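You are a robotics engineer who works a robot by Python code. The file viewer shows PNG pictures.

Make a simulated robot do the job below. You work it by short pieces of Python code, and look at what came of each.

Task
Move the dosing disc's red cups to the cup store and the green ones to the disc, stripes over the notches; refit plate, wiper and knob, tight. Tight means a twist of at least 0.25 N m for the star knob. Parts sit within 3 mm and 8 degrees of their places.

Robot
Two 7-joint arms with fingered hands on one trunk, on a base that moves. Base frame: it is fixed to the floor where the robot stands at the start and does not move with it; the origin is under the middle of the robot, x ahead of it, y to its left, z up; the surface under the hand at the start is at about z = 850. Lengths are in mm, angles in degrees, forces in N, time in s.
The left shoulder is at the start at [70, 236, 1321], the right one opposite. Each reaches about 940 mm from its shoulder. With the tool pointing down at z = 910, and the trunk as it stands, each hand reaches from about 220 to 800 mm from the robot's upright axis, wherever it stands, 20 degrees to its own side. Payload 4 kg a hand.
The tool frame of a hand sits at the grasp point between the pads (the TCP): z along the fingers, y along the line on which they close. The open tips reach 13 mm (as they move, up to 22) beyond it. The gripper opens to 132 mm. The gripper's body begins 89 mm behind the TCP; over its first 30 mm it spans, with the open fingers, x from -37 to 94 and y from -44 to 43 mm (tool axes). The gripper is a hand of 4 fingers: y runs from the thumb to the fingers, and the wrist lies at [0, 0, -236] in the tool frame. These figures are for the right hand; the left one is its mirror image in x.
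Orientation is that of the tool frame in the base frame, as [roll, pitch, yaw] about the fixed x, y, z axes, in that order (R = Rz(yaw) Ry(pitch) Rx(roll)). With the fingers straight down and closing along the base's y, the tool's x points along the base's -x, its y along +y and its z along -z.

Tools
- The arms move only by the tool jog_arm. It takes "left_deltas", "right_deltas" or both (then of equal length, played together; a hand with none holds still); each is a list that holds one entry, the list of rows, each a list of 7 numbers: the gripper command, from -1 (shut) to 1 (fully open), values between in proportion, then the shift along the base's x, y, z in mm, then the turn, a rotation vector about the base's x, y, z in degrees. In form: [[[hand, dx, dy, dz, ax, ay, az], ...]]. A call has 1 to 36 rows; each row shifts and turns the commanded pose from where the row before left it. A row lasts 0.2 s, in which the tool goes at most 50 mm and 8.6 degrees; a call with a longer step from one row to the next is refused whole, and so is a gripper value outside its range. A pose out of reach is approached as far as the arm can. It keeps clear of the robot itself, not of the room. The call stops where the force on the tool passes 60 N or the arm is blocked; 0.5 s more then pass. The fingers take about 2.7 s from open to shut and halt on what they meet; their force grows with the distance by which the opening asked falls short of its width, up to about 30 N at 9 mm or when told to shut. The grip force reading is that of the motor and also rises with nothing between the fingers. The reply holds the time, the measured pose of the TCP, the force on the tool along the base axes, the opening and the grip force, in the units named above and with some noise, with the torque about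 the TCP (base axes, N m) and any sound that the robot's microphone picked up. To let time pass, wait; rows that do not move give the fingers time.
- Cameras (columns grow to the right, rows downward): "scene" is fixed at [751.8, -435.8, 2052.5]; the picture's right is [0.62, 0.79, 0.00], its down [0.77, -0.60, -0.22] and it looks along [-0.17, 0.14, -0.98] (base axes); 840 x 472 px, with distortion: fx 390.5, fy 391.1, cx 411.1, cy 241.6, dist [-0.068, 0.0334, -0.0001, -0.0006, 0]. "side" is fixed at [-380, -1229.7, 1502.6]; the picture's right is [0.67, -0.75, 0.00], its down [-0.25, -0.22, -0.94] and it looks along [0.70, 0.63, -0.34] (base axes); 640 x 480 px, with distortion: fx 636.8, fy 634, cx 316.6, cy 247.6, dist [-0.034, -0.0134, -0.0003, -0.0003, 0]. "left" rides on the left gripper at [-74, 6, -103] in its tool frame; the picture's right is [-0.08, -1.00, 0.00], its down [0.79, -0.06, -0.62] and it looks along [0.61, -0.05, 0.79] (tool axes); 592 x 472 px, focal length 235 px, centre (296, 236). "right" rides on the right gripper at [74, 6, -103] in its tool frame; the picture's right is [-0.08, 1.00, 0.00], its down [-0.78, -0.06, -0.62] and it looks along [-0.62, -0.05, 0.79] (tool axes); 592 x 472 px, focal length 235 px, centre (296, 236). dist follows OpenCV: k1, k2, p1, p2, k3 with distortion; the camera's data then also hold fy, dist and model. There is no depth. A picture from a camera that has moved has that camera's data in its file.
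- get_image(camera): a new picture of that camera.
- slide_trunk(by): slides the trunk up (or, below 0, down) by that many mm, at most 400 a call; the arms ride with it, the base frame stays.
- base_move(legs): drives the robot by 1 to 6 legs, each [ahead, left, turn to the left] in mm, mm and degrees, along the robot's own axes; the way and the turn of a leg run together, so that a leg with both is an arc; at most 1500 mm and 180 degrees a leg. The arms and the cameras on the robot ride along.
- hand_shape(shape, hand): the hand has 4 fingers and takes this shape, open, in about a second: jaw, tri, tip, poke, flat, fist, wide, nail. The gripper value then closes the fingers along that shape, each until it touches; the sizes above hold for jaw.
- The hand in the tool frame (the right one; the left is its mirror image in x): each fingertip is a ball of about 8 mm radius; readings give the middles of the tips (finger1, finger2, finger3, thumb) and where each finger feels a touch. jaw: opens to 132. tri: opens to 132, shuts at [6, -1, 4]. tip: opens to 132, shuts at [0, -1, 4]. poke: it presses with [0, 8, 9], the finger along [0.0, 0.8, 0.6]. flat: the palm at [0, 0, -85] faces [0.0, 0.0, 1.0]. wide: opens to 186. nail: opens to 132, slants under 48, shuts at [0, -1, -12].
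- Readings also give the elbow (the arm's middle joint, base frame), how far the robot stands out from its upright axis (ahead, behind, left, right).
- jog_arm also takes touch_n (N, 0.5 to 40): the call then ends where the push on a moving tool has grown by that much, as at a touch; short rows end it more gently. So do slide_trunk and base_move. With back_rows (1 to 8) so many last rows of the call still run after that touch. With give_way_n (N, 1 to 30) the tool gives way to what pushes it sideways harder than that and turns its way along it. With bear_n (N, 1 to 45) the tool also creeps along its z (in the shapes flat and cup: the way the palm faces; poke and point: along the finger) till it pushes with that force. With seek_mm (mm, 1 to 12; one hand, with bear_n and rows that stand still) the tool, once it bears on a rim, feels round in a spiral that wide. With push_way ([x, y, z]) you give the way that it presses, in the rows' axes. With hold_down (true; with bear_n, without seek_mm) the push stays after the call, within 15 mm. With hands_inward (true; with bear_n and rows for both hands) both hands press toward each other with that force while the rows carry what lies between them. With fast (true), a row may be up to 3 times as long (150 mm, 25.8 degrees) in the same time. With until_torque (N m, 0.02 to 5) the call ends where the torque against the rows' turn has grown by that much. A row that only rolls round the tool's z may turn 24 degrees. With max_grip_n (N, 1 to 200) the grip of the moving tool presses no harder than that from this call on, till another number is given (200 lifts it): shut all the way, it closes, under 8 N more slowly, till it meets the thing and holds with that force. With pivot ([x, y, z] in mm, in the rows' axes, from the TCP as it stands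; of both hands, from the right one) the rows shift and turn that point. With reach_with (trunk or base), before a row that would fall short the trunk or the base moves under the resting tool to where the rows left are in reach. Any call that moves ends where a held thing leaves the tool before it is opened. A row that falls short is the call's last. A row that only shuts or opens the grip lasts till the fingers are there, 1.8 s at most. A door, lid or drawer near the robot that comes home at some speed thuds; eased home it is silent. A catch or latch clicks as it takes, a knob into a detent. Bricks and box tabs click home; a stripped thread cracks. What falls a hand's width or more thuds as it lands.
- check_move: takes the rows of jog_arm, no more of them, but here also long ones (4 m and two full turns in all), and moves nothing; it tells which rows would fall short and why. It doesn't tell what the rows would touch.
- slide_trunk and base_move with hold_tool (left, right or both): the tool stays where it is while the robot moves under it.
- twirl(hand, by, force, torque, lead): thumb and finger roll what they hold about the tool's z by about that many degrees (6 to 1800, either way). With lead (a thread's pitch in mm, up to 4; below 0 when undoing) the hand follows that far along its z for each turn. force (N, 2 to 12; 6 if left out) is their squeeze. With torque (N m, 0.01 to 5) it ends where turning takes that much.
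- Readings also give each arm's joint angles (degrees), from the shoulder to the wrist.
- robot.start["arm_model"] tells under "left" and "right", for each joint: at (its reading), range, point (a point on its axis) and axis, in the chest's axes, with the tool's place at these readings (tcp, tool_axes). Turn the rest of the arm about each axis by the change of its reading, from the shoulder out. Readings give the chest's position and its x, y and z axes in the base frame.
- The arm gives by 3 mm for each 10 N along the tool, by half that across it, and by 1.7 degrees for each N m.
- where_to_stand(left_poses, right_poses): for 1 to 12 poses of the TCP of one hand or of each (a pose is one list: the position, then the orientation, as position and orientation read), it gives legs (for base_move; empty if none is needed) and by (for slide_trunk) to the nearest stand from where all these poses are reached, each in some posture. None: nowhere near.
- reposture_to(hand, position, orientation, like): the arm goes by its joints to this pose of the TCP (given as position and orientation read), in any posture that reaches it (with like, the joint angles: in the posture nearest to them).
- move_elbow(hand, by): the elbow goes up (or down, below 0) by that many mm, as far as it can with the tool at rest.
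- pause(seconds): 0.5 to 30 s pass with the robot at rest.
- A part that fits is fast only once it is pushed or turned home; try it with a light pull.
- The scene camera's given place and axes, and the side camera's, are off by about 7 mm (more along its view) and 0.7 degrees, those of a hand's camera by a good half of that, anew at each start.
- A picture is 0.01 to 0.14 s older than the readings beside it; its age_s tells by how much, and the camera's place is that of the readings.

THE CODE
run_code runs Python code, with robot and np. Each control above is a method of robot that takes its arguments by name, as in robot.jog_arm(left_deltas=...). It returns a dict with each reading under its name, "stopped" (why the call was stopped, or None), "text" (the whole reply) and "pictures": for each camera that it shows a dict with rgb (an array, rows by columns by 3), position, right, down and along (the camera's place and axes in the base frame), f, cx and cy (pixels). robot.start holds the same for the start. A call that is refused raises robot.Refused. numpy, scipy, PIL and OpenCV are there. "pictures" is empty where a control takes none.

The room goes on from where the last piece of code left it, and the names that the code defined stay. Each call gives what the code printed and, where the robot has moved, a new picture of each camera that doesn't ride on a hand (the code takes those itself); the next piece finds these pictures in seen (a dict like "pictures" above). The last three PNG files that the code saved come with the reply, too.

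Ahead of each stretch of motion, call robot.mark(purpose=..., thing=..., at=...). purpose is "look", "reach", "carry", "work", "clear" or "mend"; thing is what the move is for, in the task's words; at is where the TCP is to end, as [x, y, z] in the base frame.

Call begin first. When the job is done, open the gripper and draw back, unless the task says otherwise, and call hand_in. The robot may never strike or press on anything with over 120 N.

Request:
begin()

```text
The code runs in /workdir/runs/start0.
t: 0.0
left_position: [430.2, 225.5, 1139.4]
left_orientation: [-180.0, -0.1, -179.9]
left_force: [0.2, 0.7, 0.0]
left_wrist_torque: [-0.04, 0.0, 0.0]
left_width: 131.8
left_grip_force: 0.1
left_shape: jaw
left_fingertips: [[-22.7, 73.8, 4.7], [-0.2, 74.7, 3.7], [22.8, 73.7, 4.0], [-0.9, -75.4, 3.8]]
left_joint angles: [126.2, 47.9, -108.6, 125.2, -83.7, 24.3, -105.3]
left_elbow: [282.9, 474.1, 1461.8]
right_position: [446.1, -191.0, 1135.3]
right_orientation: [-180.0, -0.1, 180.0]
right_force: [1.0, 0.5, 0.1]
right_wrist_torque: [0.0, 0.02, -0.01]
right_width: 131.5
right_grip_force: 0.1
right_shape: jaw
right_fingertips: [[23.3, 74.0, 4.6], [0.2, 74.4, 4.9], [-23.4, 73.9, 5.6], [-0.2, -74.7, 3.9]]
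right_joint angles: [122.2, 42.4, -105.3, 121.5, -83.7, 23.4, 77.2]
right_elbow: [311.1, -448.4, 1461.4]
trunk travel left (down, up): [-800.0, 140.0]
robot x, y, heading: [1.3, -0.4, -0.1]
stands out: [531.0, 288.0, 549.0, 521.0]
chest position: [5.0, 0.1, 1320.9]
chest axes: [[1.0, 0.0, -0.0032], [0.0, 1.0, -0.0002], [0.0032, 0.0002, 1.0]]
at 0 s; pictures: scene, side
```

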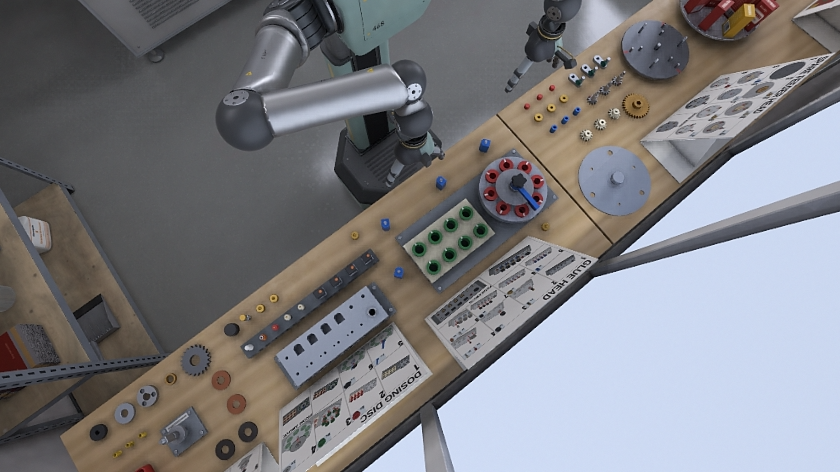

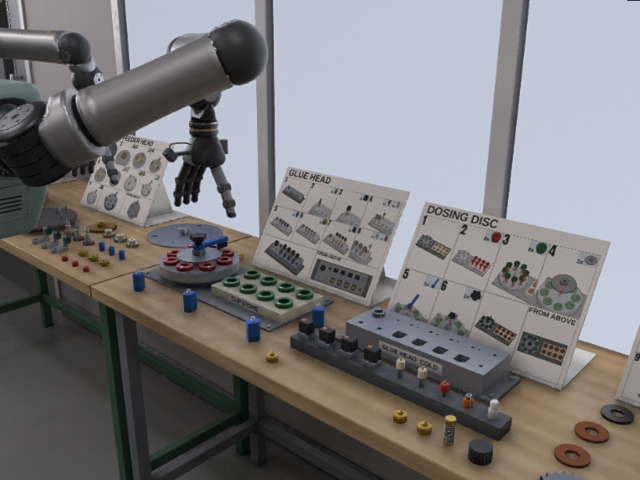

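```python
import cv2, json
from PIL import Image
print(robot.start.keys())
P=robot.start['pictures']
print({k:{kk:(vv if kk!='rgb' else vv.shape) for kk,vv in v.items()} for k,v in P.items()})
def crop(rgb,box,s,name):
    x0,y0,x1,y1=box
    im=cv2.resize(np.ascontiguousarray(rgb[y0:y1,x0:x1]),None,fx=s,fy=s,interpolation=cv2.INTER_CUBIC)
    Image.fromarray(im).save(name)
crop(P['scene']['rgb'],(380,120,620,320),5,'a.png')
crop(P['side']['rgb'],(400,190,620,400),5,'b.png')
r=robot.get_image(camera='right'); print(r['text'])
l=robot.get_image(camera='left')
im=np.hstack([l['pictures']['left']['rgb'],r['pictures']['right']['rgb']])
Image.fromarray(cv2.resize(im,None,fx=1.6,fy=1.6,interpolation=cv2.INTER_CUBIC)).save('c.png')
print(robot.start['arm_model'])
```

```text
dict_keys(['stopped', 'text', 't', 'left_position', 'left_orientation', 'left_force', 'left_wrist_torque', 'left_width', 'left_grip_force', 'left_shape', 'left_fingertips', 'left_joint angles', 'left_elbow', 'right_position', 'right_orientation', 'right_force', 'right_wrist_torque', 'right_width', 'right_grip_force', 'right_shape', 'right_fingertips', 'right_joint angles', 'right_elbow', 'trunk travel left (down, up)', 'robot x, y, heading', 'stands out', 'chest position', 'chest axes', 'pictures', 'arm_model'])
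{'scene': {'position': array([ 751.8, -435.8, 2052.5]), 'right': array([0.6173, 0.7867, 0.    ]), 'down': array([ 0.7676, -0.6023, -0.2194]), 'along': array([-0.1726,  0.1354, -0.9756]), 'f': 390.5, 'cx': 411.1, 'cy': 241.6, 'fy': 391.1, 'dist': array([-0.068 ,  0.0334, -0.0001, -0.0006,  0.    ]), 'model': 'radial', 'age_s': 0.063, 'rgb': (472, 840, 3)}, 'right': {'position': array([ 371.4, -187.7, 1239.9]), 'right': array([ 0.0765,  0.9971, -0.0011]), 'down': array([ 0.7858, -0.0596,  0.6156]), 'along': array([ 0.6138, -0.0479, -0.7881]), 'f': 234.7, 'cx': 296.0, 'cy': 236.0, 'age_s': 0.047, 'rgb': (472, 592, 3)}, 'left': {'position': array([ 505.5,  230.2, 1243.3]), 'right': array([ 7.73e-02, -9.97e-01,  8.00e-04]), 'down': array([-0.7847, -0.0604,  0.6169]), 'along': array([-0.6151, -0.0484, -0.787 ]), 'f': 234.7, 'cx': 296.0, 'cy': 236.0, 'age_s': 0.036, 'rgb': (472, 592, 3)}, 'side': {'position': array([ -380. , -1229.7,  1502.6]), 'right': array([ 0.6662, -0.7457,  0.    ]), 'down': array([-0.2503, -0.2236, -0.942 ]), 'along': array([ 0.7025,  0.6276, -0.3356]), 'f': 636.8, 'cx': 316.6, 'cy': 247.6, 'fy': 634.0, 'dist': array([-0.034 , -0.0134, -0.0003, -0.0003,  0.    ]), 'model': 'radial', 'age_s': 0.049, 'rgb': (480, 640, 3)}}
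taken
{'left': {'at': [126.2, 47.95, -108.63, 125.23, -83.7, 24.34, -105.27], 'range': [[-66.0, 170.0], [-23.0, 147.0], [-147.0, 147.0], [2.0, 144.0], [-84.0, 84.0], [-115.0, 115.0], [-172.0, 172.0]], 'point': [[65.7, 162.0, 0.5], [65.7, 235.3, 0.5], [121.9, 312.7, 42.0], [276.8, 473.3, 143.6], [390.1, 215.5, 129.1], [421.7, 224.1, 57.8], [422.0, 224.1, 2.8]], 'axis': [[0.0, -1.0, -0.0002], [-0.5932, -0.0001, 0.8051], [-0.5392, -0.7425, -0.3975], [0.3712, 0.2141, -0.9035], [-0.8766, -0.2402, -0.417], [-0.2638, 0.9646, -0.0012], [-0.0055, -0.0003, 1.0]], 'slides': [False, False, False, False, False, False, False], 'tcp': [423.0, 224.2, -178.6], 'tool_axes': [[-1.0, -0.0004, -0.0055], [-0.0004, 1.0, 0.0003], [0.0055, 0.0003, -1.0]]}, 'right': {'at': [122.15, 42.41, -105.28, 121.48, -83.69, 23.41, 77.22], 'range': [[-66.0, 170.0], [-23.0, 147.0], [-147.0, 147.0], [2.0, 144.0], [-84.0, 84.0], [-115.0, 115.0], [-172.0, 172.0]], 'point': [[65.7, -162.5, 0.5], [65.7, -235.7, 0.5], [130.7, -306.0, 41.6], [304.1, -447.7, 141.5], [405.9, -185.2, 126.4], [436.7, -192.1, 54.5], [437.0, -192.1, -0.5]], 'axis': [[0.0, -1.0, -0.0002], [0.5349, 0.0001, -0.8449], [0.6239, -0.6745, 0.3948], [-0.3658, 0.1945, 0.9102], [0.8927, -0.2033, 0.4022], [0.2215, 0.9752, 0.0014], [0.0056, 0.0002, -1.0]], 'slides': [False, False, False, False, False, False, False], 'tcp': [438.0, -192.0, -181.8], 'tool_axes': [[-1.0, 0.0003, -0.0056], [0.0003, 1.0, 0.0002], [0.0056, 0.0002, -1.0]]}}
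at 0 s; pictures: a.png, b.png, c.png
```

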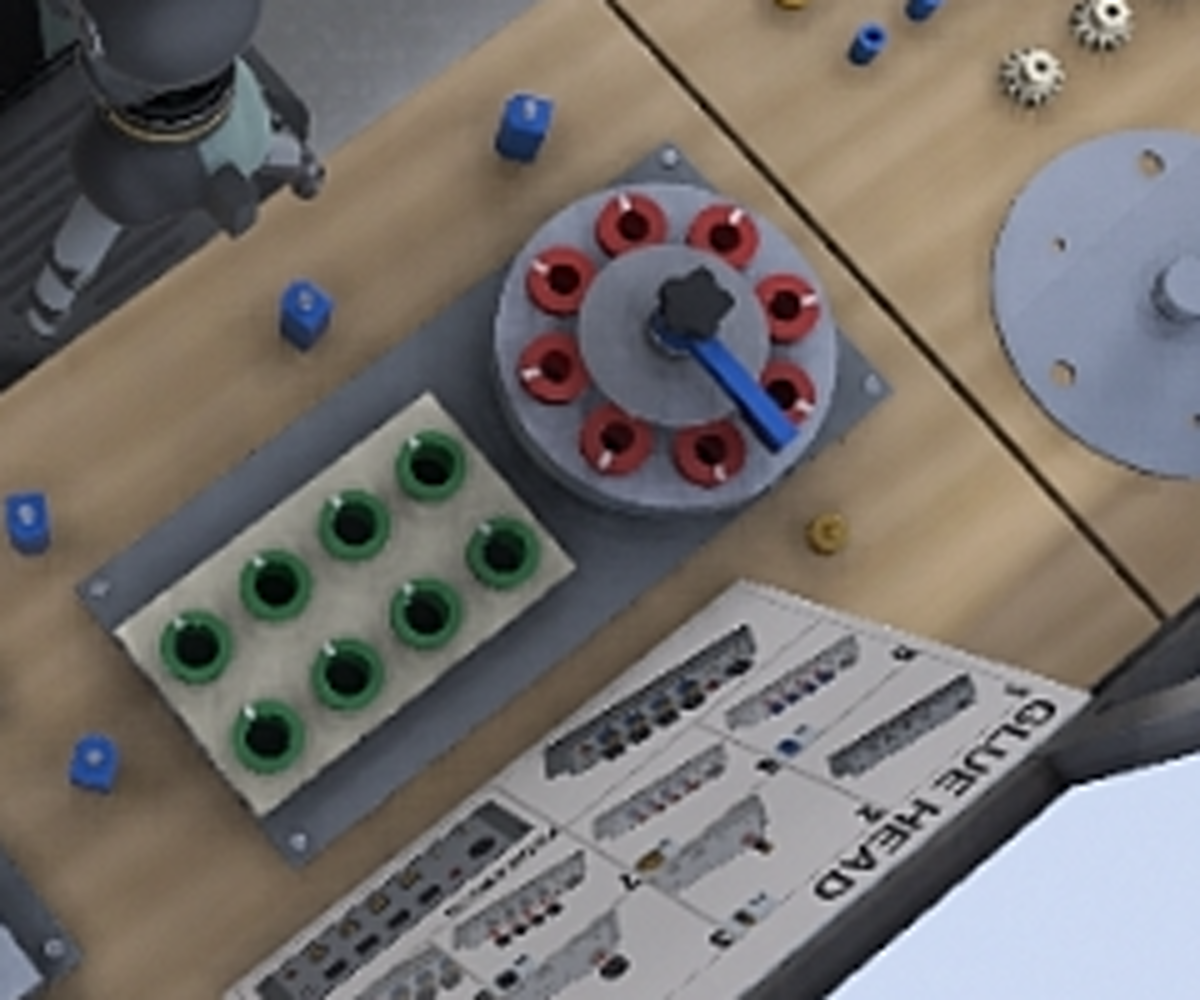

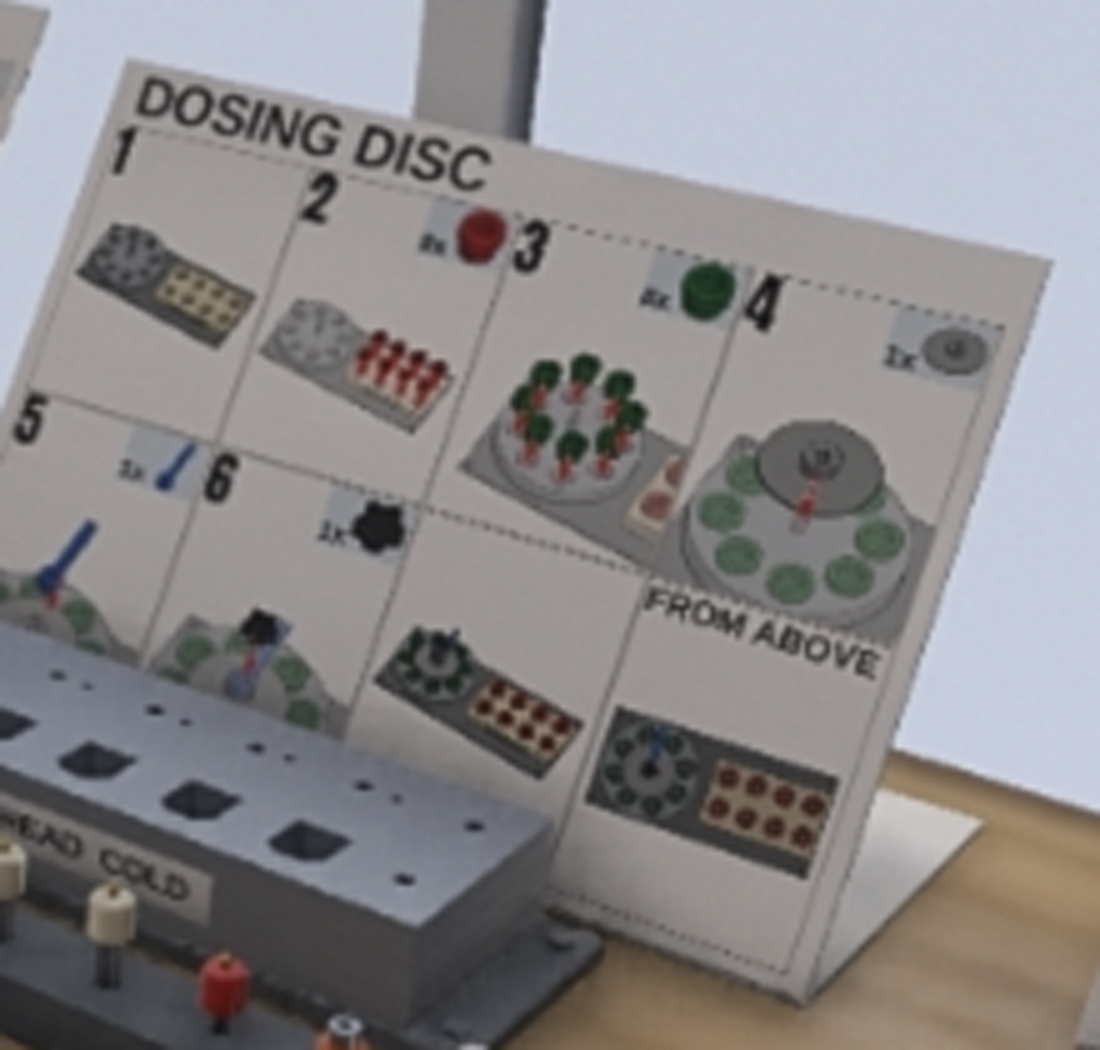

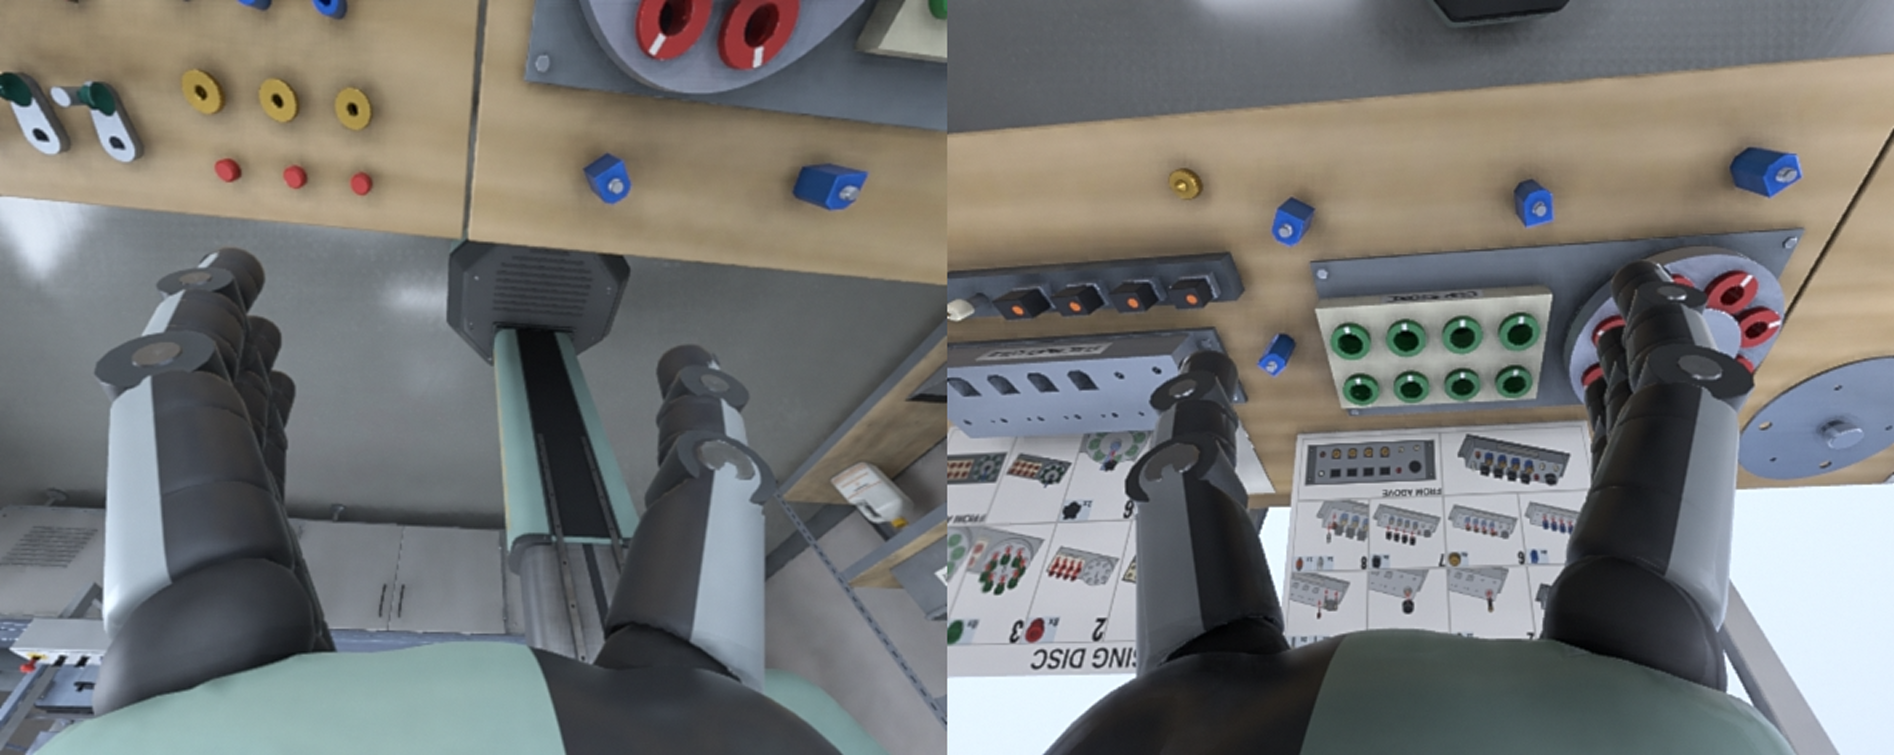

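```python
from scipy.spatial.transform import Rotation as Rot
def unproj(cam,u,v):
    fx=cam['f']; fy=cam.get('fy',fx)
    K=np.array([[fx,0,cam['cx']],[0,fy,cam['cy']],[0,0,1.]])
    d=np.array(cam.get('dist',np.zeros(5)),float)
    p=cv2.undistortPoints(np.array([[[u,v]]],float),K,d)[0,0]
    r=p[0]*np.array(cam['right'])+p[1]*np.array(cam['down'])+np.array(cam['along'])
    return np.array(cam['position'],float), r/np.linalg.norm(r)
def onz(cam,u,v,z):
    o,r=unproj(cam,u,v); return o+r*(z-o[2])/r[2]
def proj(cam,X):
    X=np.atleast_2d(np.array(X,float))-np.array(cam['position'])
    x=X@np.array(cam['right']);y=X@np.array(cam['down']);z=X@np.array(cam['along'])
    x=x/z;y=y/z
    k1,k2,p1,p2,k3=cam.get('dist',np.zeros(5))
    r2=x*x+y*y; f=1+k1*r2+k2*r2**2+k3*r2**3
    xd=x*f+2*p1*x*y+p2*(r2+2*x*x); yd=y*f+p1*(r2+2*y*y)+2*p2*x*y
    return np.c_[cam['f']*xd+cam['cx'],cam.get('fy',cam['f'])*yd+cam['cy']]
def tri(obs):
    A=np.zeros((3,3));b=np.zeros(3)
    for cam,u,v in obs:
        o,r=unproj(cam,u,v);M=np.eye(3)-np.outer(r,r);A+=M;b+=M@o
    X=np.linalg.solve(A,b)
    return X,[np.round(proj(c,X)[0]-[u,v],1).tolist() for c,u,v in obs]
def avgimg(name,n=6):
    ps=[robot.get_image(camera=name)['pictures'][name] for i in range(n)]
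    c=dict(ps[-1]); c['rgb']=np.mean([p['rgb'].astype(float) for p in ps],0).round().astype(np.uint8)
    for k in ['position','right','down','along']: c[k]=np.mean([p[k] for p in ps],0)
    return c
def zoom(cam,box,s,name=None,grid=10,pts=None,gain=1.0):
    x0,y0,x1,y1=box
    rgb=cam['rgb']
    M=np.array([[s,0,(-x0+0.5)*s-0.5],[0,s,(-y0+0.5)*s-0.5]],float)
    im=cv2.warpAffine(rgb,M,(int((x1-x0)*s),int((y1-y0)*s)),flags=cv2.INTER_CUBIC)
    if gain!=1.0: im=(255*(im/255.)**(1/gain)).astype(np.uint8)
    if grid:
        for x in range((x0//grid+1)*grid,x1,grid):
            X=int((x-x0+0.5)*s); cv2.line(im,(X,0),(X,8),(255,255,0),1)
            if x%(2*grid)==0: cv2.putText(im,str(x),(X-12,20),0,0.4,(255,255,0),1)
        for y in range((y0//grid+1)*grid,y1,grid):
            Y=int((y-y0+0.5)*s); cv2.line(im,(0,Y),(8,Y),(255,255,0),1)
            if y%(2*grid)==0: cv2.putText(im,str(y),(10,Y+4),0,0.4,(255,255,0),1)
    if pts is not None:
        for u,v in pts:
            cv2.circle(im,(int((u-x0+0.5)*s),int((v-y0+0.5)*s)),1,(255,0,255),-1)
    if name: Image.fromarray(im).save(name)
    return im
S0=avgimg('scene');D0=avgimg('side');R0=avgimg('right');L0=avgimg('left')
zoom(D0,(125,215,335,345),7,'a.png',gain=1.3)
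zoom(S0,(465,140,565,240),12,'b.png',gain=1.2)
zoom(R0,(215,130,545,280),5,'c.png')
```

```text
at 0 s; pictures: a.png, b.png, c.png
```

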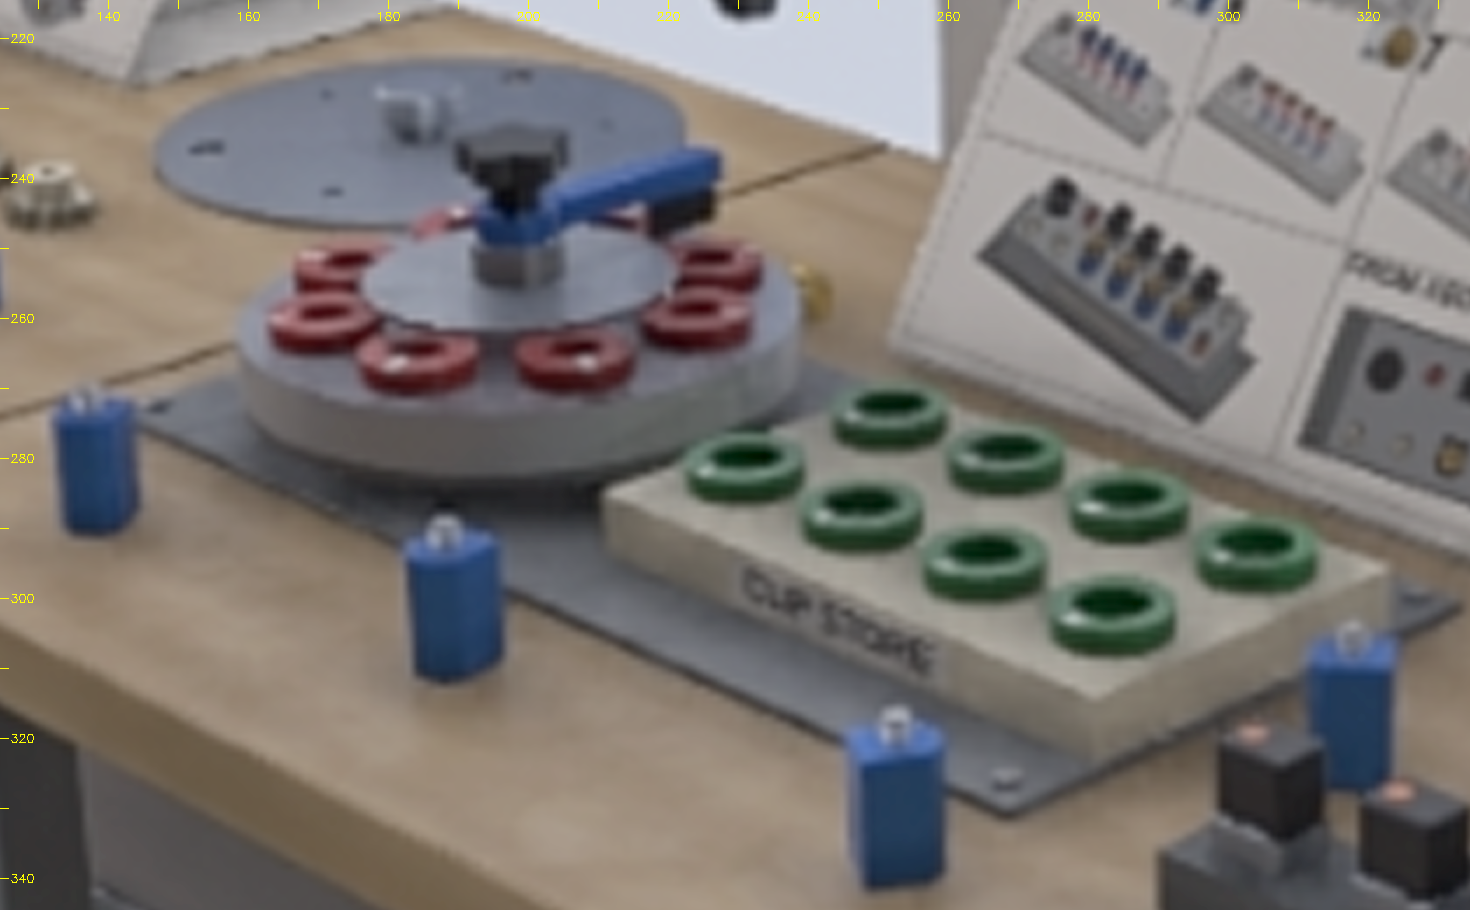

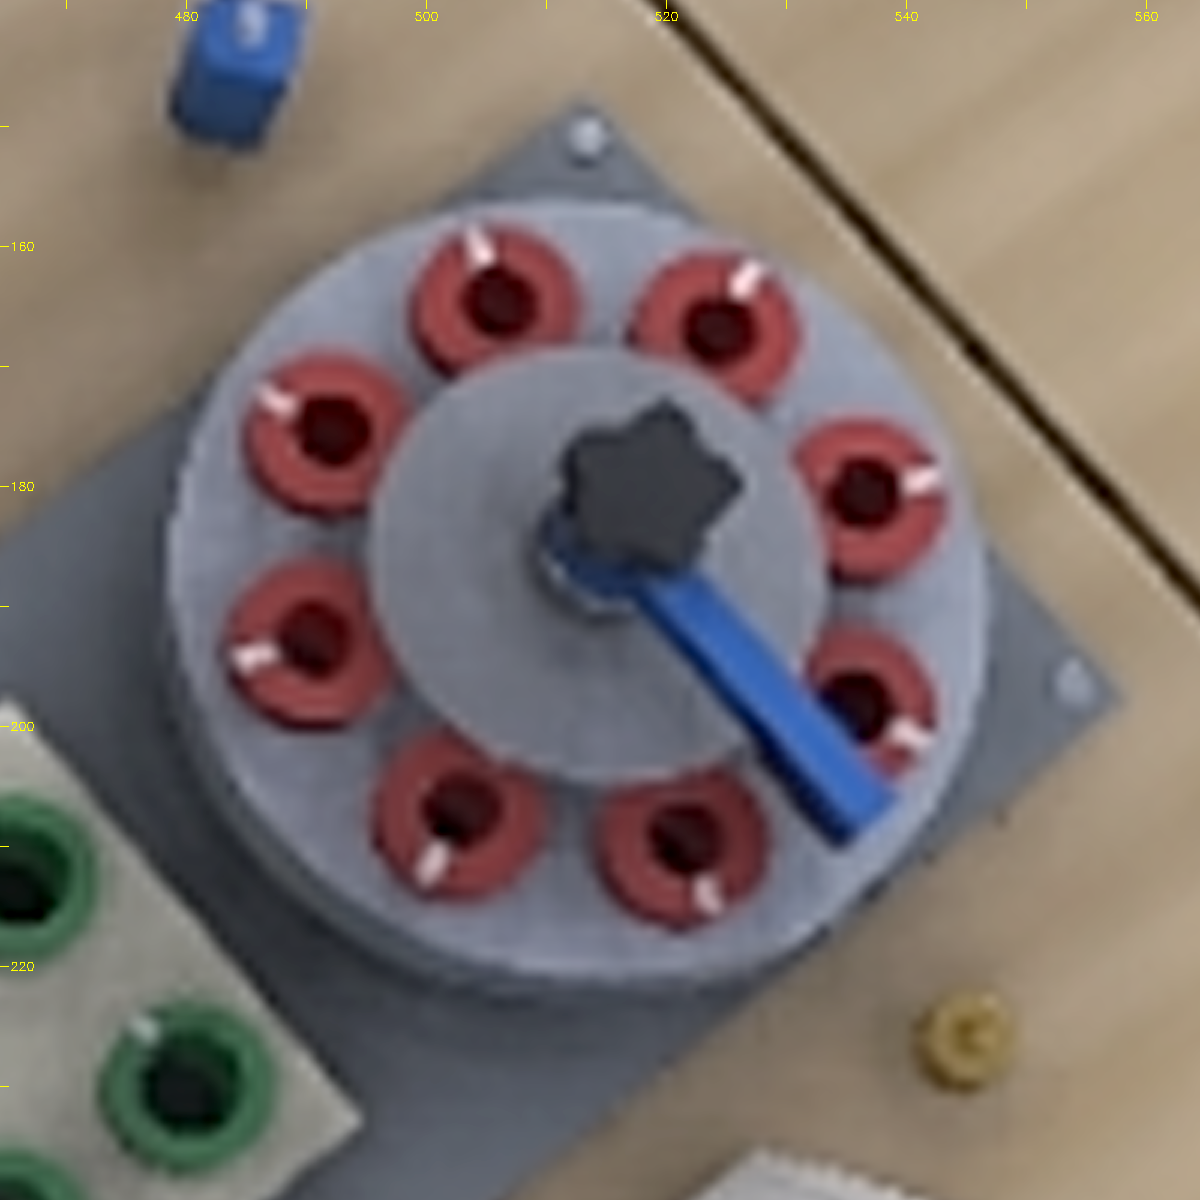

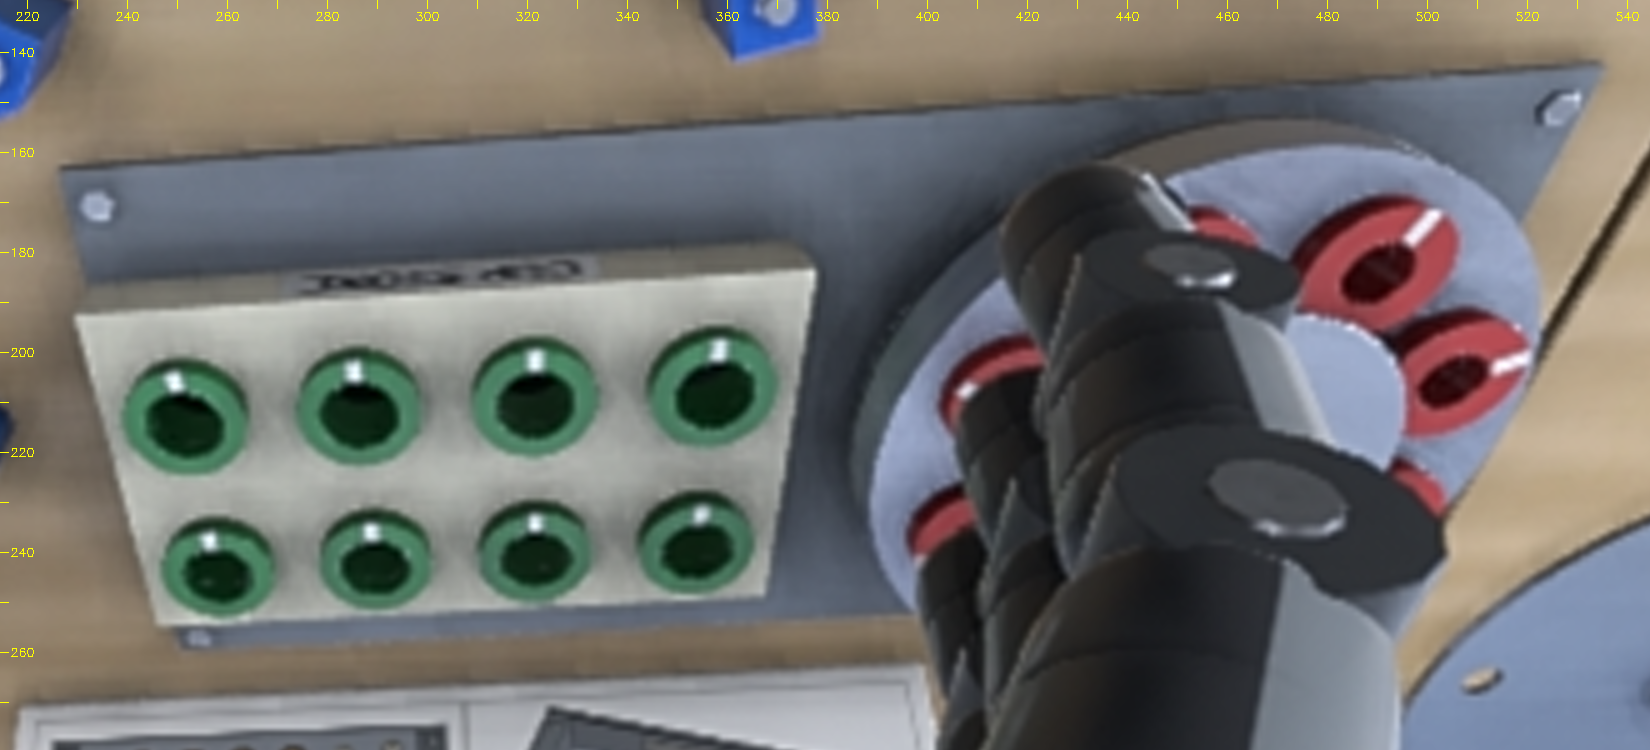

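```python
zoom(S0,(390,190,505,300),10,'a.png',gain=1.2)
zoom(L0,(300,0,592,150),5,'b.png')
obs={
'boltA':[(S0,513.5,150.7),(D0,147,272.5),(R0,526.3,151.2),(L0,339,39.3)],
'boltB':[(S0,399.4,237.4),(D0,268.2,325.5),(R0,234,170.8)],
'boltC':[(S0,439.2,288.0),(D0,326.7,299.7),(R0,254.4,257)],
'st_nl':[(S0,465.3,197.9),(D0,210.6,284.6),(R0,377.5,183.2)],
'st_nr':[(S0,402.7,245.7),(D0,281.3,314.3),(R0,229.6,192.6)],
'st_fr':[(S0,431.3,282.5),(D0,323,295.6),(R0,246,254.6)],
'knob':[(S0,518.3,180.0),(D0,197.5,235.2)],
'wiptip':[(S0,536.8,207.3),(D0,225,236.2)],
'g0':[(S0,465.8,212.5),(D0,230.7,279.8),(R0,357.3,207.5)],
'g3':[(S0,418.8,248.8),(D0,283.3,300.7),(R0,251.5,213.6)],
'g7':[(S0,433.3,266.8),(D0,304,292.2),(R0,258,243.8)],
'r':[(S0,505.8,164.5),(D0,171,259.5)],
}
for k,o in obs.items():
    X,e=tri(o);print(k,X.round(1),e)
```

```text
boltA [516.2 179.9 860.7] [[-0.4, 3.4], [2.8, -1.1], [9.4, -4.9], [-3.0, 5.9]]
boltB [ 509.9 -295.8  864.8] [[-0.9, 1.2], [2.2, -2.7], [3.1, -5.1]]
boltC [ 707.  -297.7  863.3] [[-1.5, 0.8], [1.8, -2.7], [3.0, -3.2]]
st_nl [541.7 -59.4 885. ] [[-1.3, 1.7], [2.4, -1.4], [6.3, -4.5]]
st_nr [ 540.1 -306.3  884.9] [[-1.0, 1.0], [1.7, -2.5], [3.1, -4.2]]
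st_fr [ 680.5 -307.8  885.1] [[-1.3, 0.7], [1.5, -2.4], [2.7, -3.0]]
knob [609.5  82.1 964.1] [[-0.1, 0.3], [-0.3, -0.2]]
wiptip [704.9  82.1 936.9] [[-0.0, -0.0], [0.0, -0.0]]
g0 [579.8 -91.7 895.6] [[-1.5, 1.4], [2.3, -1.5], [5.3, -3.6]]
g3 [ 578.6 -275.   895.3] [[-1.2, 0.8], [1.7, -2.2], [3.2, -3.3]]
g7 [ 647.8 -275.6  894.5] [[-1.5, 0.8], [1.4, -2.1], [3.2, -2.6]]
r [539.1 112.  907. ] [[-0.1, 0.6], [-0.7, -0.3]]
at 0 s; pictures: a.png, b.png
```

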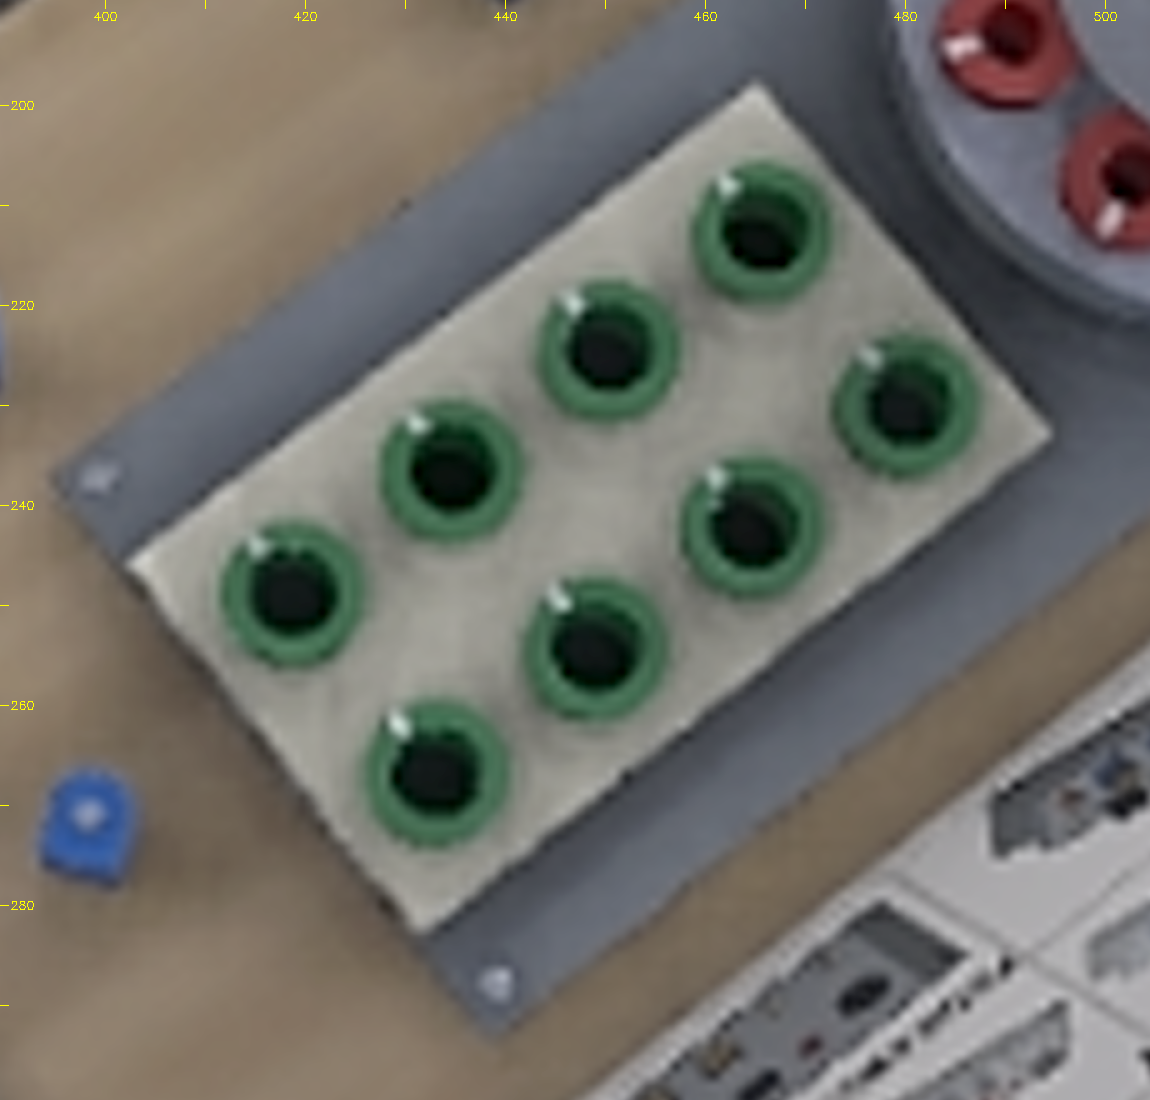

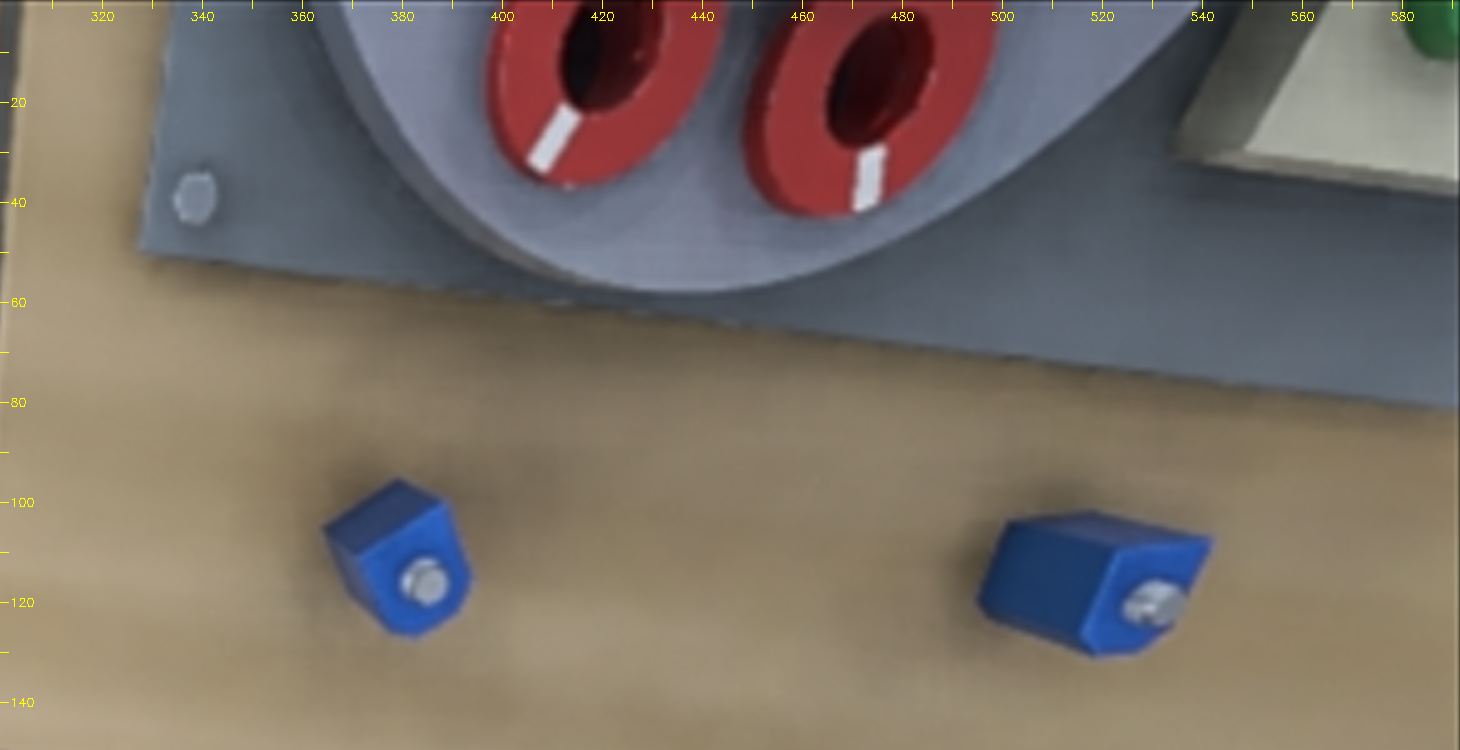

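```python
from scipy.optimize import least_squares
from scipy.ndimage import map_coordinates
def samp(cam,X,ch=None):
    uv=proj(cam,X.reshape(-1,3))
    img=cam['rgb'].astype(float)
    out=np.stack([map_coordinates(img[...,c],[uv[:,1],uv[:,0]],order=1,mode='constant',cval=np.nan) for c in range(3)],-1)
    return out.reshape(X.shape[:-1]+(3,))
def rect(cam,c,z,half,s=4,name=None):
    # top view, robot at bottom: right=-y, up=+x
    hx,hy=(half,half) if np.isscalar(half) else half
    a=np.arange(-hx,hx,1/s);b=np.arange(-hy,hy,1/s)
    X=np.zeros((len(a),len(b),3));X[...,0]=(c[0]-a)[:,None];X[...,1]=(c[1]-b)[None,:];X[...,2]=z
    uv=proj(cam,X.reshape(-1,3)).reshape(len(a),len(b),2).astype(np.float32)
    im=cv2.remap(cam['rgb'],uv[...,0],uv[...,1],cv2.INTER_CUBIC)
    if name: Image.fromarray(im).save(name)
    return im
def fitcirc(p,r0=None,f=0.3):
    c=p.mean(0);r=np.linalg.norm(p-c,axis=1).mean()
    if r0 is None:
        s=least_squares(lambda q:np.linalg.norm(p-q[:2],axis=1)-q[2],[*c,r],loss='cauchy',f_scale=f);q=s.x
    else:
        s=least_squares(lambda q:np.linalg.norm(p-q[:2],axis=1)-r0,c,loss='cauchy',f_scale=f);q=np.r_[s.x,r0]
    return q,np.median(np.abs(s.fun))
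def bore(cam,c,rlo,rhi,it=3):
    c=np.array(c,float)
    for i in range(it):
        th=np.radians(np.arange(0,360,6));rs=np.arange(rlo,rhi,0.1)
        X=np.zeros((len(th),len(rs),3));X[...,0]=c[0]+np.cos(th)[:,None]*rs;X[...,1]=c[1]+np.sin(th)[:,None]*rs;X[...,2]=c[2]
        I=samp(cam,X); v=I.max(-1); 
        pts=[]
        for k in range(len(th)):
            row=v[k]
            if np.isnan(row).any(): continue
            if I[k].min(-1).max()>np.nanmedian(I.min(-1).max(1))+30: continue
            from scipy.ndimage import gaussian_filter1d as g1
            g=g1(row,5,order=1,mode='nearest'); j=np.argmax(g)
            lo=max(0,j-25);hi=min(len(rs),j+25); w=np.clip(g[lo:hi]-0.5*g[j],0,None)
            rr=(rs[lo:hi]*w).sum()/w.sum()
            pts.append([c[0]+np.cos(th[k])*rr,c[1]+np.sin(th[k])*rr])
        q,e=fitcirc(np.array(pts)); c[:2]=q[:2]
    return c,q[2],e,len(pts)
def blob(cam,u,v,r=3,sign=1):
    g=cam['rgb'].astype(float).min(-1)*sign
    for i in range(3):
        ys,xs=np.mgrid[int(round(v))-r:int(round(v))+r+1,int(round(u))-r:int(round(u))+r+1]
        p=g[ys,xs];b=np.median(p);w=np.clip(p-(b+0.4*(p.max()-b)),0,None)
        u,v=(xs*w).sum()/w.sum(),(ys*w).sum()/w.sum()
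    return u,v
gS=[(465.7,212.5),(450.2,224.4),(434.6,236.5),(418.8,248.7),(480.1,229.8),(464.7,242),(449,254.3),(433.2,266.7)]
gR=[(357.3,207.5),(321.5,209.7),(286.2,211.7),(251.5,213.6),(353.8,238.8),(321.5,240.6),(289.6,242.2),(258,243.8)]
gD=[(230.7,279.8),(247.6,286.7),(265,293.7),(283.3,300.7),(251.6,272.4),(268,278.8),(285.7,285.4),(304,292.2)]
OB=[] # (camname, cam, ptname, u, v, sigma)
for i in range(8):
    for nm,cam,uv in (('scene',S0,gS[i]),('right',R0,gR[i])):
        c,r,e,n=bore(cam,onz(cam,*uv,892),6,18)
        p=proj(cam,c)[0];print(i,nm,c.round(1),round(r,1),round(e,2),n,(p-uv).round(1))
        OB.append((nm,cam,'s%d'%i,p[0],p[1],0.3))
    OB.append(('side',D0,'s%d'%i,*gD[i],0.5))
rS=[(506,164.6),(492,175.3),(490.5,192.7),(503,206.8),(521.5,209.2),(535.7,198.2),(536.5,180.5),(524.4,166.7)]
for i in range(8):
    c,r,e,n=bore(S0,onz(S0,*rS[i],907),4,15);p=proj(S0,c)[0];print(i,c.round(1),round(r,1),round(e,2),n,(p-rS[i]).round(1))
    OB.append(('scene',S0,'d%d'%i,p[0],p[1],0.3))
for nm,cam,k,uv in (('right',R0,'d0',(490,183.7)),('right',R0,'d7',(505.6,205.3)),('left',L0,'d1',(475.5,15.5))):
    c,r,e,n=bore(cam,onz(cam,*uv,907),4,15);p=proj(cam,c)[0];print(k,nm,c.round(1),round(r,1),round(e,2),n,(p-uv).round(1))
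    OB.append((nm,cam,k,p[0],p[1],0.4))
```

```text
0 scene [578.8 -83.5 892. ] 13.7 0.28 55 [ 0.3 -0.1]
0 right [590.7 -98.6 892. ] 13.4 0.12 56 [0.2 1.1]
1 scene [ 578.7 -145.5  892. ] 13.6 0.38 57 [ 0.4 -0.1]
1 right [ 590.2 -160.2  892. ] 13.4 0.16 55 [0.2 1. ]
2 scene [ 578.4 -207.6  892. ] 13.5 0.23 56 [ 0.2 -0.1]
2 right [ 589.7 -221.6  892. ] 13.5 0.25 55 [0.2 1.1]
3 scene [ 578.5 -270.   892. ] 13.6 0.35 56 [0.  0.1]
3 right [ 589.1 -283.2  892. ] 13.5 0.22 55 [-0.   1.1]
4 scene [648.6 -84.4 892. ] 13.7 0.39 57 [ 0.2 -0. ]
4 right [660.1 -99.4 892. ] 13.4 0.16 56 [0.2 1.1]
5 scene [ 648.8 -146.3  892. ] 13.9 0.27 56 [ 0.2 -0. ]
5 right [ 659.4 -160.7  892. ] 13.2 0.27 55 [0.2 0.9]
6 scene [ 647.9 -208.1  892. ] 13.9 0.22 57 [ 0.1 -0.2]
6 right [ 659.2 -222.4  892. ] 13.2 0.13 55 [0.  1.1]
7 scene [ 648.5 -270.3  892. ] 13.6 0.45 56 [0.  0.1]
7 right [ 658.4 -283.7  892. ] 13.2 0.25 56 [0.2 1. ]
0 [539.3 114.  907. ] 10.1 0.31 55 [0.2 0.2]
1 [539.1  55.2 907. ] 10.3 0.28 55 [0.2 0.1]
2 [579.7  13.5 907. ] 10.3 0.41 55 [0.2 0.1]
3 [638.5  13.4 907. ] 10.3 0.47 55 [0.1 0.3]
4 [679.7  54.  907. ] 9.9 0.27 55 [0.2 0.2]
5 [680.7 113.3 907. ] 10.1 0.44 54 [0.2 0.2]
6 [638.3 154.9 907. ] 10.3 0.29 52 [0.1 0.1]
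7 [580.8 155.1 907. ] 10.0 0.33 48 [0.1 0.3]
d0 right [552.8  96.9 907. ] 10.1 0.13 54 [0.2 0.6]
d7 right [594.2 137.4 907. ] 9.9 0.16 45 [-0.6  0.6]
d1 left [549.9  44.7 907. ] 10.3 0.16 42 [-0.2  0.3]
at 0 s; pictures: none, as the robot has not moved
```

```python
for k,o in obs.items():
    if k in('g0','g3','g7','r'): continue
    for cam,u,v in o:
        nm={id(S0):'scene',id(D0):'side',id(R0):'right',id(L0):'left'}[id(cam)]
        if k.startswith('bolt') and nm in('scene',): u,v=blob(cam,u,v,3)
        OB.append((nm,cam,k,u,v,0.6))
for k,uv in (('d0',(174.3,251.5)),('d1',(171,259)),('d2',(184,264.7)),('d3',(206.8,264.3)),('d4',(224,258.5)),('d5',(225.5,251))):
    OB.append(('side',D0,k,*uv,0.6))
OB+= [('scene',S0,'st_fl',494.7,232.7,.5),('right',R0,'st_fl',367.4,248.5,.5),('left',L0,'st_nl',548.5,29.3,.7),
 ('scene',S0,'boltD',*blob(S0,554,196.3),.5),
 ('scene',S0,'b1',485.4,141.2,.6),('left',L0,'b1',385,116.3,.6),('side',D0,'b1',136.8,270.3,.7),('right',R0,'b1',(1791-947)/1.6-.2,174/1.6-.2,1.),
 ('scene',S0,'b2',440.8,179.7,.6),('left',L0,'b2',532.7,120.3,.8),('side',D0,'b2',188.3,288.6,.7),('right',R0,'b2',370.3,131.3,.8),
 ('scene',S0,'b3',384.8,222.6,.6),('side',D0,'b3',252.6,316,.7),('right',R0,'b3',(1285-947)/1.6-.2,231/1.6-.2,1.),
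 ('scene',S0,'b4',398.4,270.8,.6),('side',D0,'b4',317.8,304,.7),('right',R0,'b4',(1271-947)/1.6-.2,367/1.6-.2,1.)]
CORR={n:np.zeros(6) for n in('scene','side','right','left')}
def fix(nm,cam,c=None):
    c=CORR[nm] if c is None else c
    B=np.c_[cam['right'],cam['down'],cam['along']]
    U,_,Vt=np.linalg.svd(B);B=U@Vt
    B2=B@Rot.from_rotvec(np.radians(c[3:6])).as_matrix()
    o=dict(cam);o['position']=np.array(cam['position'])+B@c[:3];o['right'],o['down'],o['along']=B2.T
    return o
names=['scene','side','right','left']
def model(g):
    # g: disc cx,cy,ztop,R,phase ; store x0,y0,z,px,py,ang
    M={}
    for i in range(8):
        a=np.radians(g[4]+157.5+45*i); M['d%d'%i]=np.array([g[0]+g[3]*np.cos(a),g[1]+g[3]*np.sin(a),g[2]])
        a=np.radians(g[10]); dx=(i//4)*g[8];dy=-(i%4)*g[9]
        M['s%d'%i]=np.array([g[5]+dx*np.cos(a)-dy*np.sin(a),g[6]+dx*np.sin(a)+dy*np.cos(a),g[7]])
    return M
G=np.array([620,70,907,76,0, 590,-98,892,70,62,0.])
PT={}
def BA(extra=None,verbose=True):
    global G,PT
    M=model(G)
    free=sorted({o[2] for o in OB if o[2] not in M})
    for k in free:
        if k not in PT:
            oo=[(fix(o[0],o[1]),o[3],o[4]) for o in OB if o[2]==k]
            PT[k]=tri(oo)[0] if len(oo)>1 else onz(*oo[0],858)
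    hc={}
    for o in OB:
        if o[0] in('left','right'): hc.setdefault(id(o[1]),len(hc))
    x0=np.r_[np.concatenate([CORR[n] for n in names]),G,np.concatenate([PT[k] for k in free]),np.zeros(6*len(hc))]
    nf=len(free)
    groups={}
    for o in OB: groups.setdefault(id(o[1]),[]).append(o)
    def un(x):
        C={n:x[6*i:6*i+6] for i,n in enumerate(names)};g=x[24:35];M=model(g)
        for i,k in enumerate(free): M[k]=x[35+3*i:38+3*i]
        return C,g,M,x[35+3*nf:].reshape(-1,6)
    def res(x,det=False):
        C,g,M,H=un(x);r=[];D=[]
        for key,oo in groups.items():
            nm=oo[0][0];c=C[nm]+(H[hc[key]] if key in hc else 0)
            cam=fix(nm,oo[0][1],c)
            e=proj(cam,[M[o[2]] for o in oo])-[[o[3],o[4]] for o in oo]
            r.append((e/np.array([o[5] for o in oo])[:,None]).ravel());D.append((nm,[o[2] for o in oo],e))
        if det: return D
        for n in names:
            s=np.array([5,5,9,.5,.5,.5]) if n in('scene','side') else np.array([3,3,4,.3,.3,.3])
            r.append(C[n]/s)
        r.append((H/np.array([.3,.3,.3,.08,.08,.08])).ravel())
        zb=[M[k][2] for k in('boltA','boltB','boltC','boltD')];r.append((np.array(zb)-np.mean(zb))/0.3)
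        zb=[M[k][2] for k in('st_nl','st_nr','st_fl','st_fr')];r.append((np.array(zb)-np.mean(zb))/0.3)
        r.append((M['knob'][:2]-g[:2])/1.0)
        if extra: r.append(extra(C,g,M))
        return np.concatenate(r)
    s=least_squares(res,x0,loss='soft_l1',f_scale=2.0)
    C,g,M,H=un(s.x);G=g.copy()
    for n in names: CORR[n]=C[n].copy()
    for k in M: PT[k]=M[k].copy()
    cov=np.linalg.pinv(s.jac.T@s.jac);sd=np.sqrt(np.diag(cov))
    if verbose:
        for n in names: print(n,C[n].round(2))
        print('G',g.round(2),'\nsd',sd[24:35].round(2))
        for k in free: print(k,M[k].round(1),end='; ')
        print()
        for nm,ks,e in res(s.x,True): print(nm,'rms',np.sqrt((e**2).mean()).round(2),[(k,x.round(1).tolist()) for k,x in zip(ks,e) if abs(x).max()>1.0])
np.set_printoptions(suppress=True,linewidth=160)
BA()
```

```text
scene [ 0.99  1.78 -0.16 -0.57 -0.16  0.31]
side [-0.46  5.96 -0.54  0.44  0.54 -0.6 ]
right [ 1.92  0.66 -2.9   0.06  0.07  0.  ]
left [ 1.48  0.07 -0.41 -0.08  0.36 -0.07]
G [620.79  70.36 908.99  75.41  -0.85 589.67 -95.84 893.69  69.53  61.66  -0.5 ] 
sd [2.85 2.65 3.37 0.49 0.31 2.74 2.45 3.49 0.52 0.35 0.23]
b1 [448.8 104.9 905.3]; b2 [460.7 -91.7 906.4]; b3 [ 461.8 -311.8  906.9]; b4 [ 604.7 -371.3  906.8]; boltA [522.3 173.9 861.5]; boltB [ 518.5 -301.9  861.6]; boltC [ 717.2 -303.7  861.6]; boltD [720.5 173.3 861.6]; knob [620.7  70.1 967.2]; st_fl [692.8 -64.9 882.8]; st_fr [ 690.7 -314.   882.9]; st_nl [550.2 -63.8 882.8]; st_nr [ 548.3 -312.5  882.8]; wiptip [714.9  67.6 942.5]; 
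scene rms 0.2 []
right rms 0.23 []
side rms 5.03 [('d0', [-3.7, 8.0]), ('d1', [12.8, 5.8]), ('d2', [22.2, 0.1]), ('d3', [16.6, -5.0]), ('d4', [1.3, -6.5]), ('d5', [-13.5, -3.8])]
left rms 0.19 []
at 0 s; pictures: none, as the robot has not moved
```

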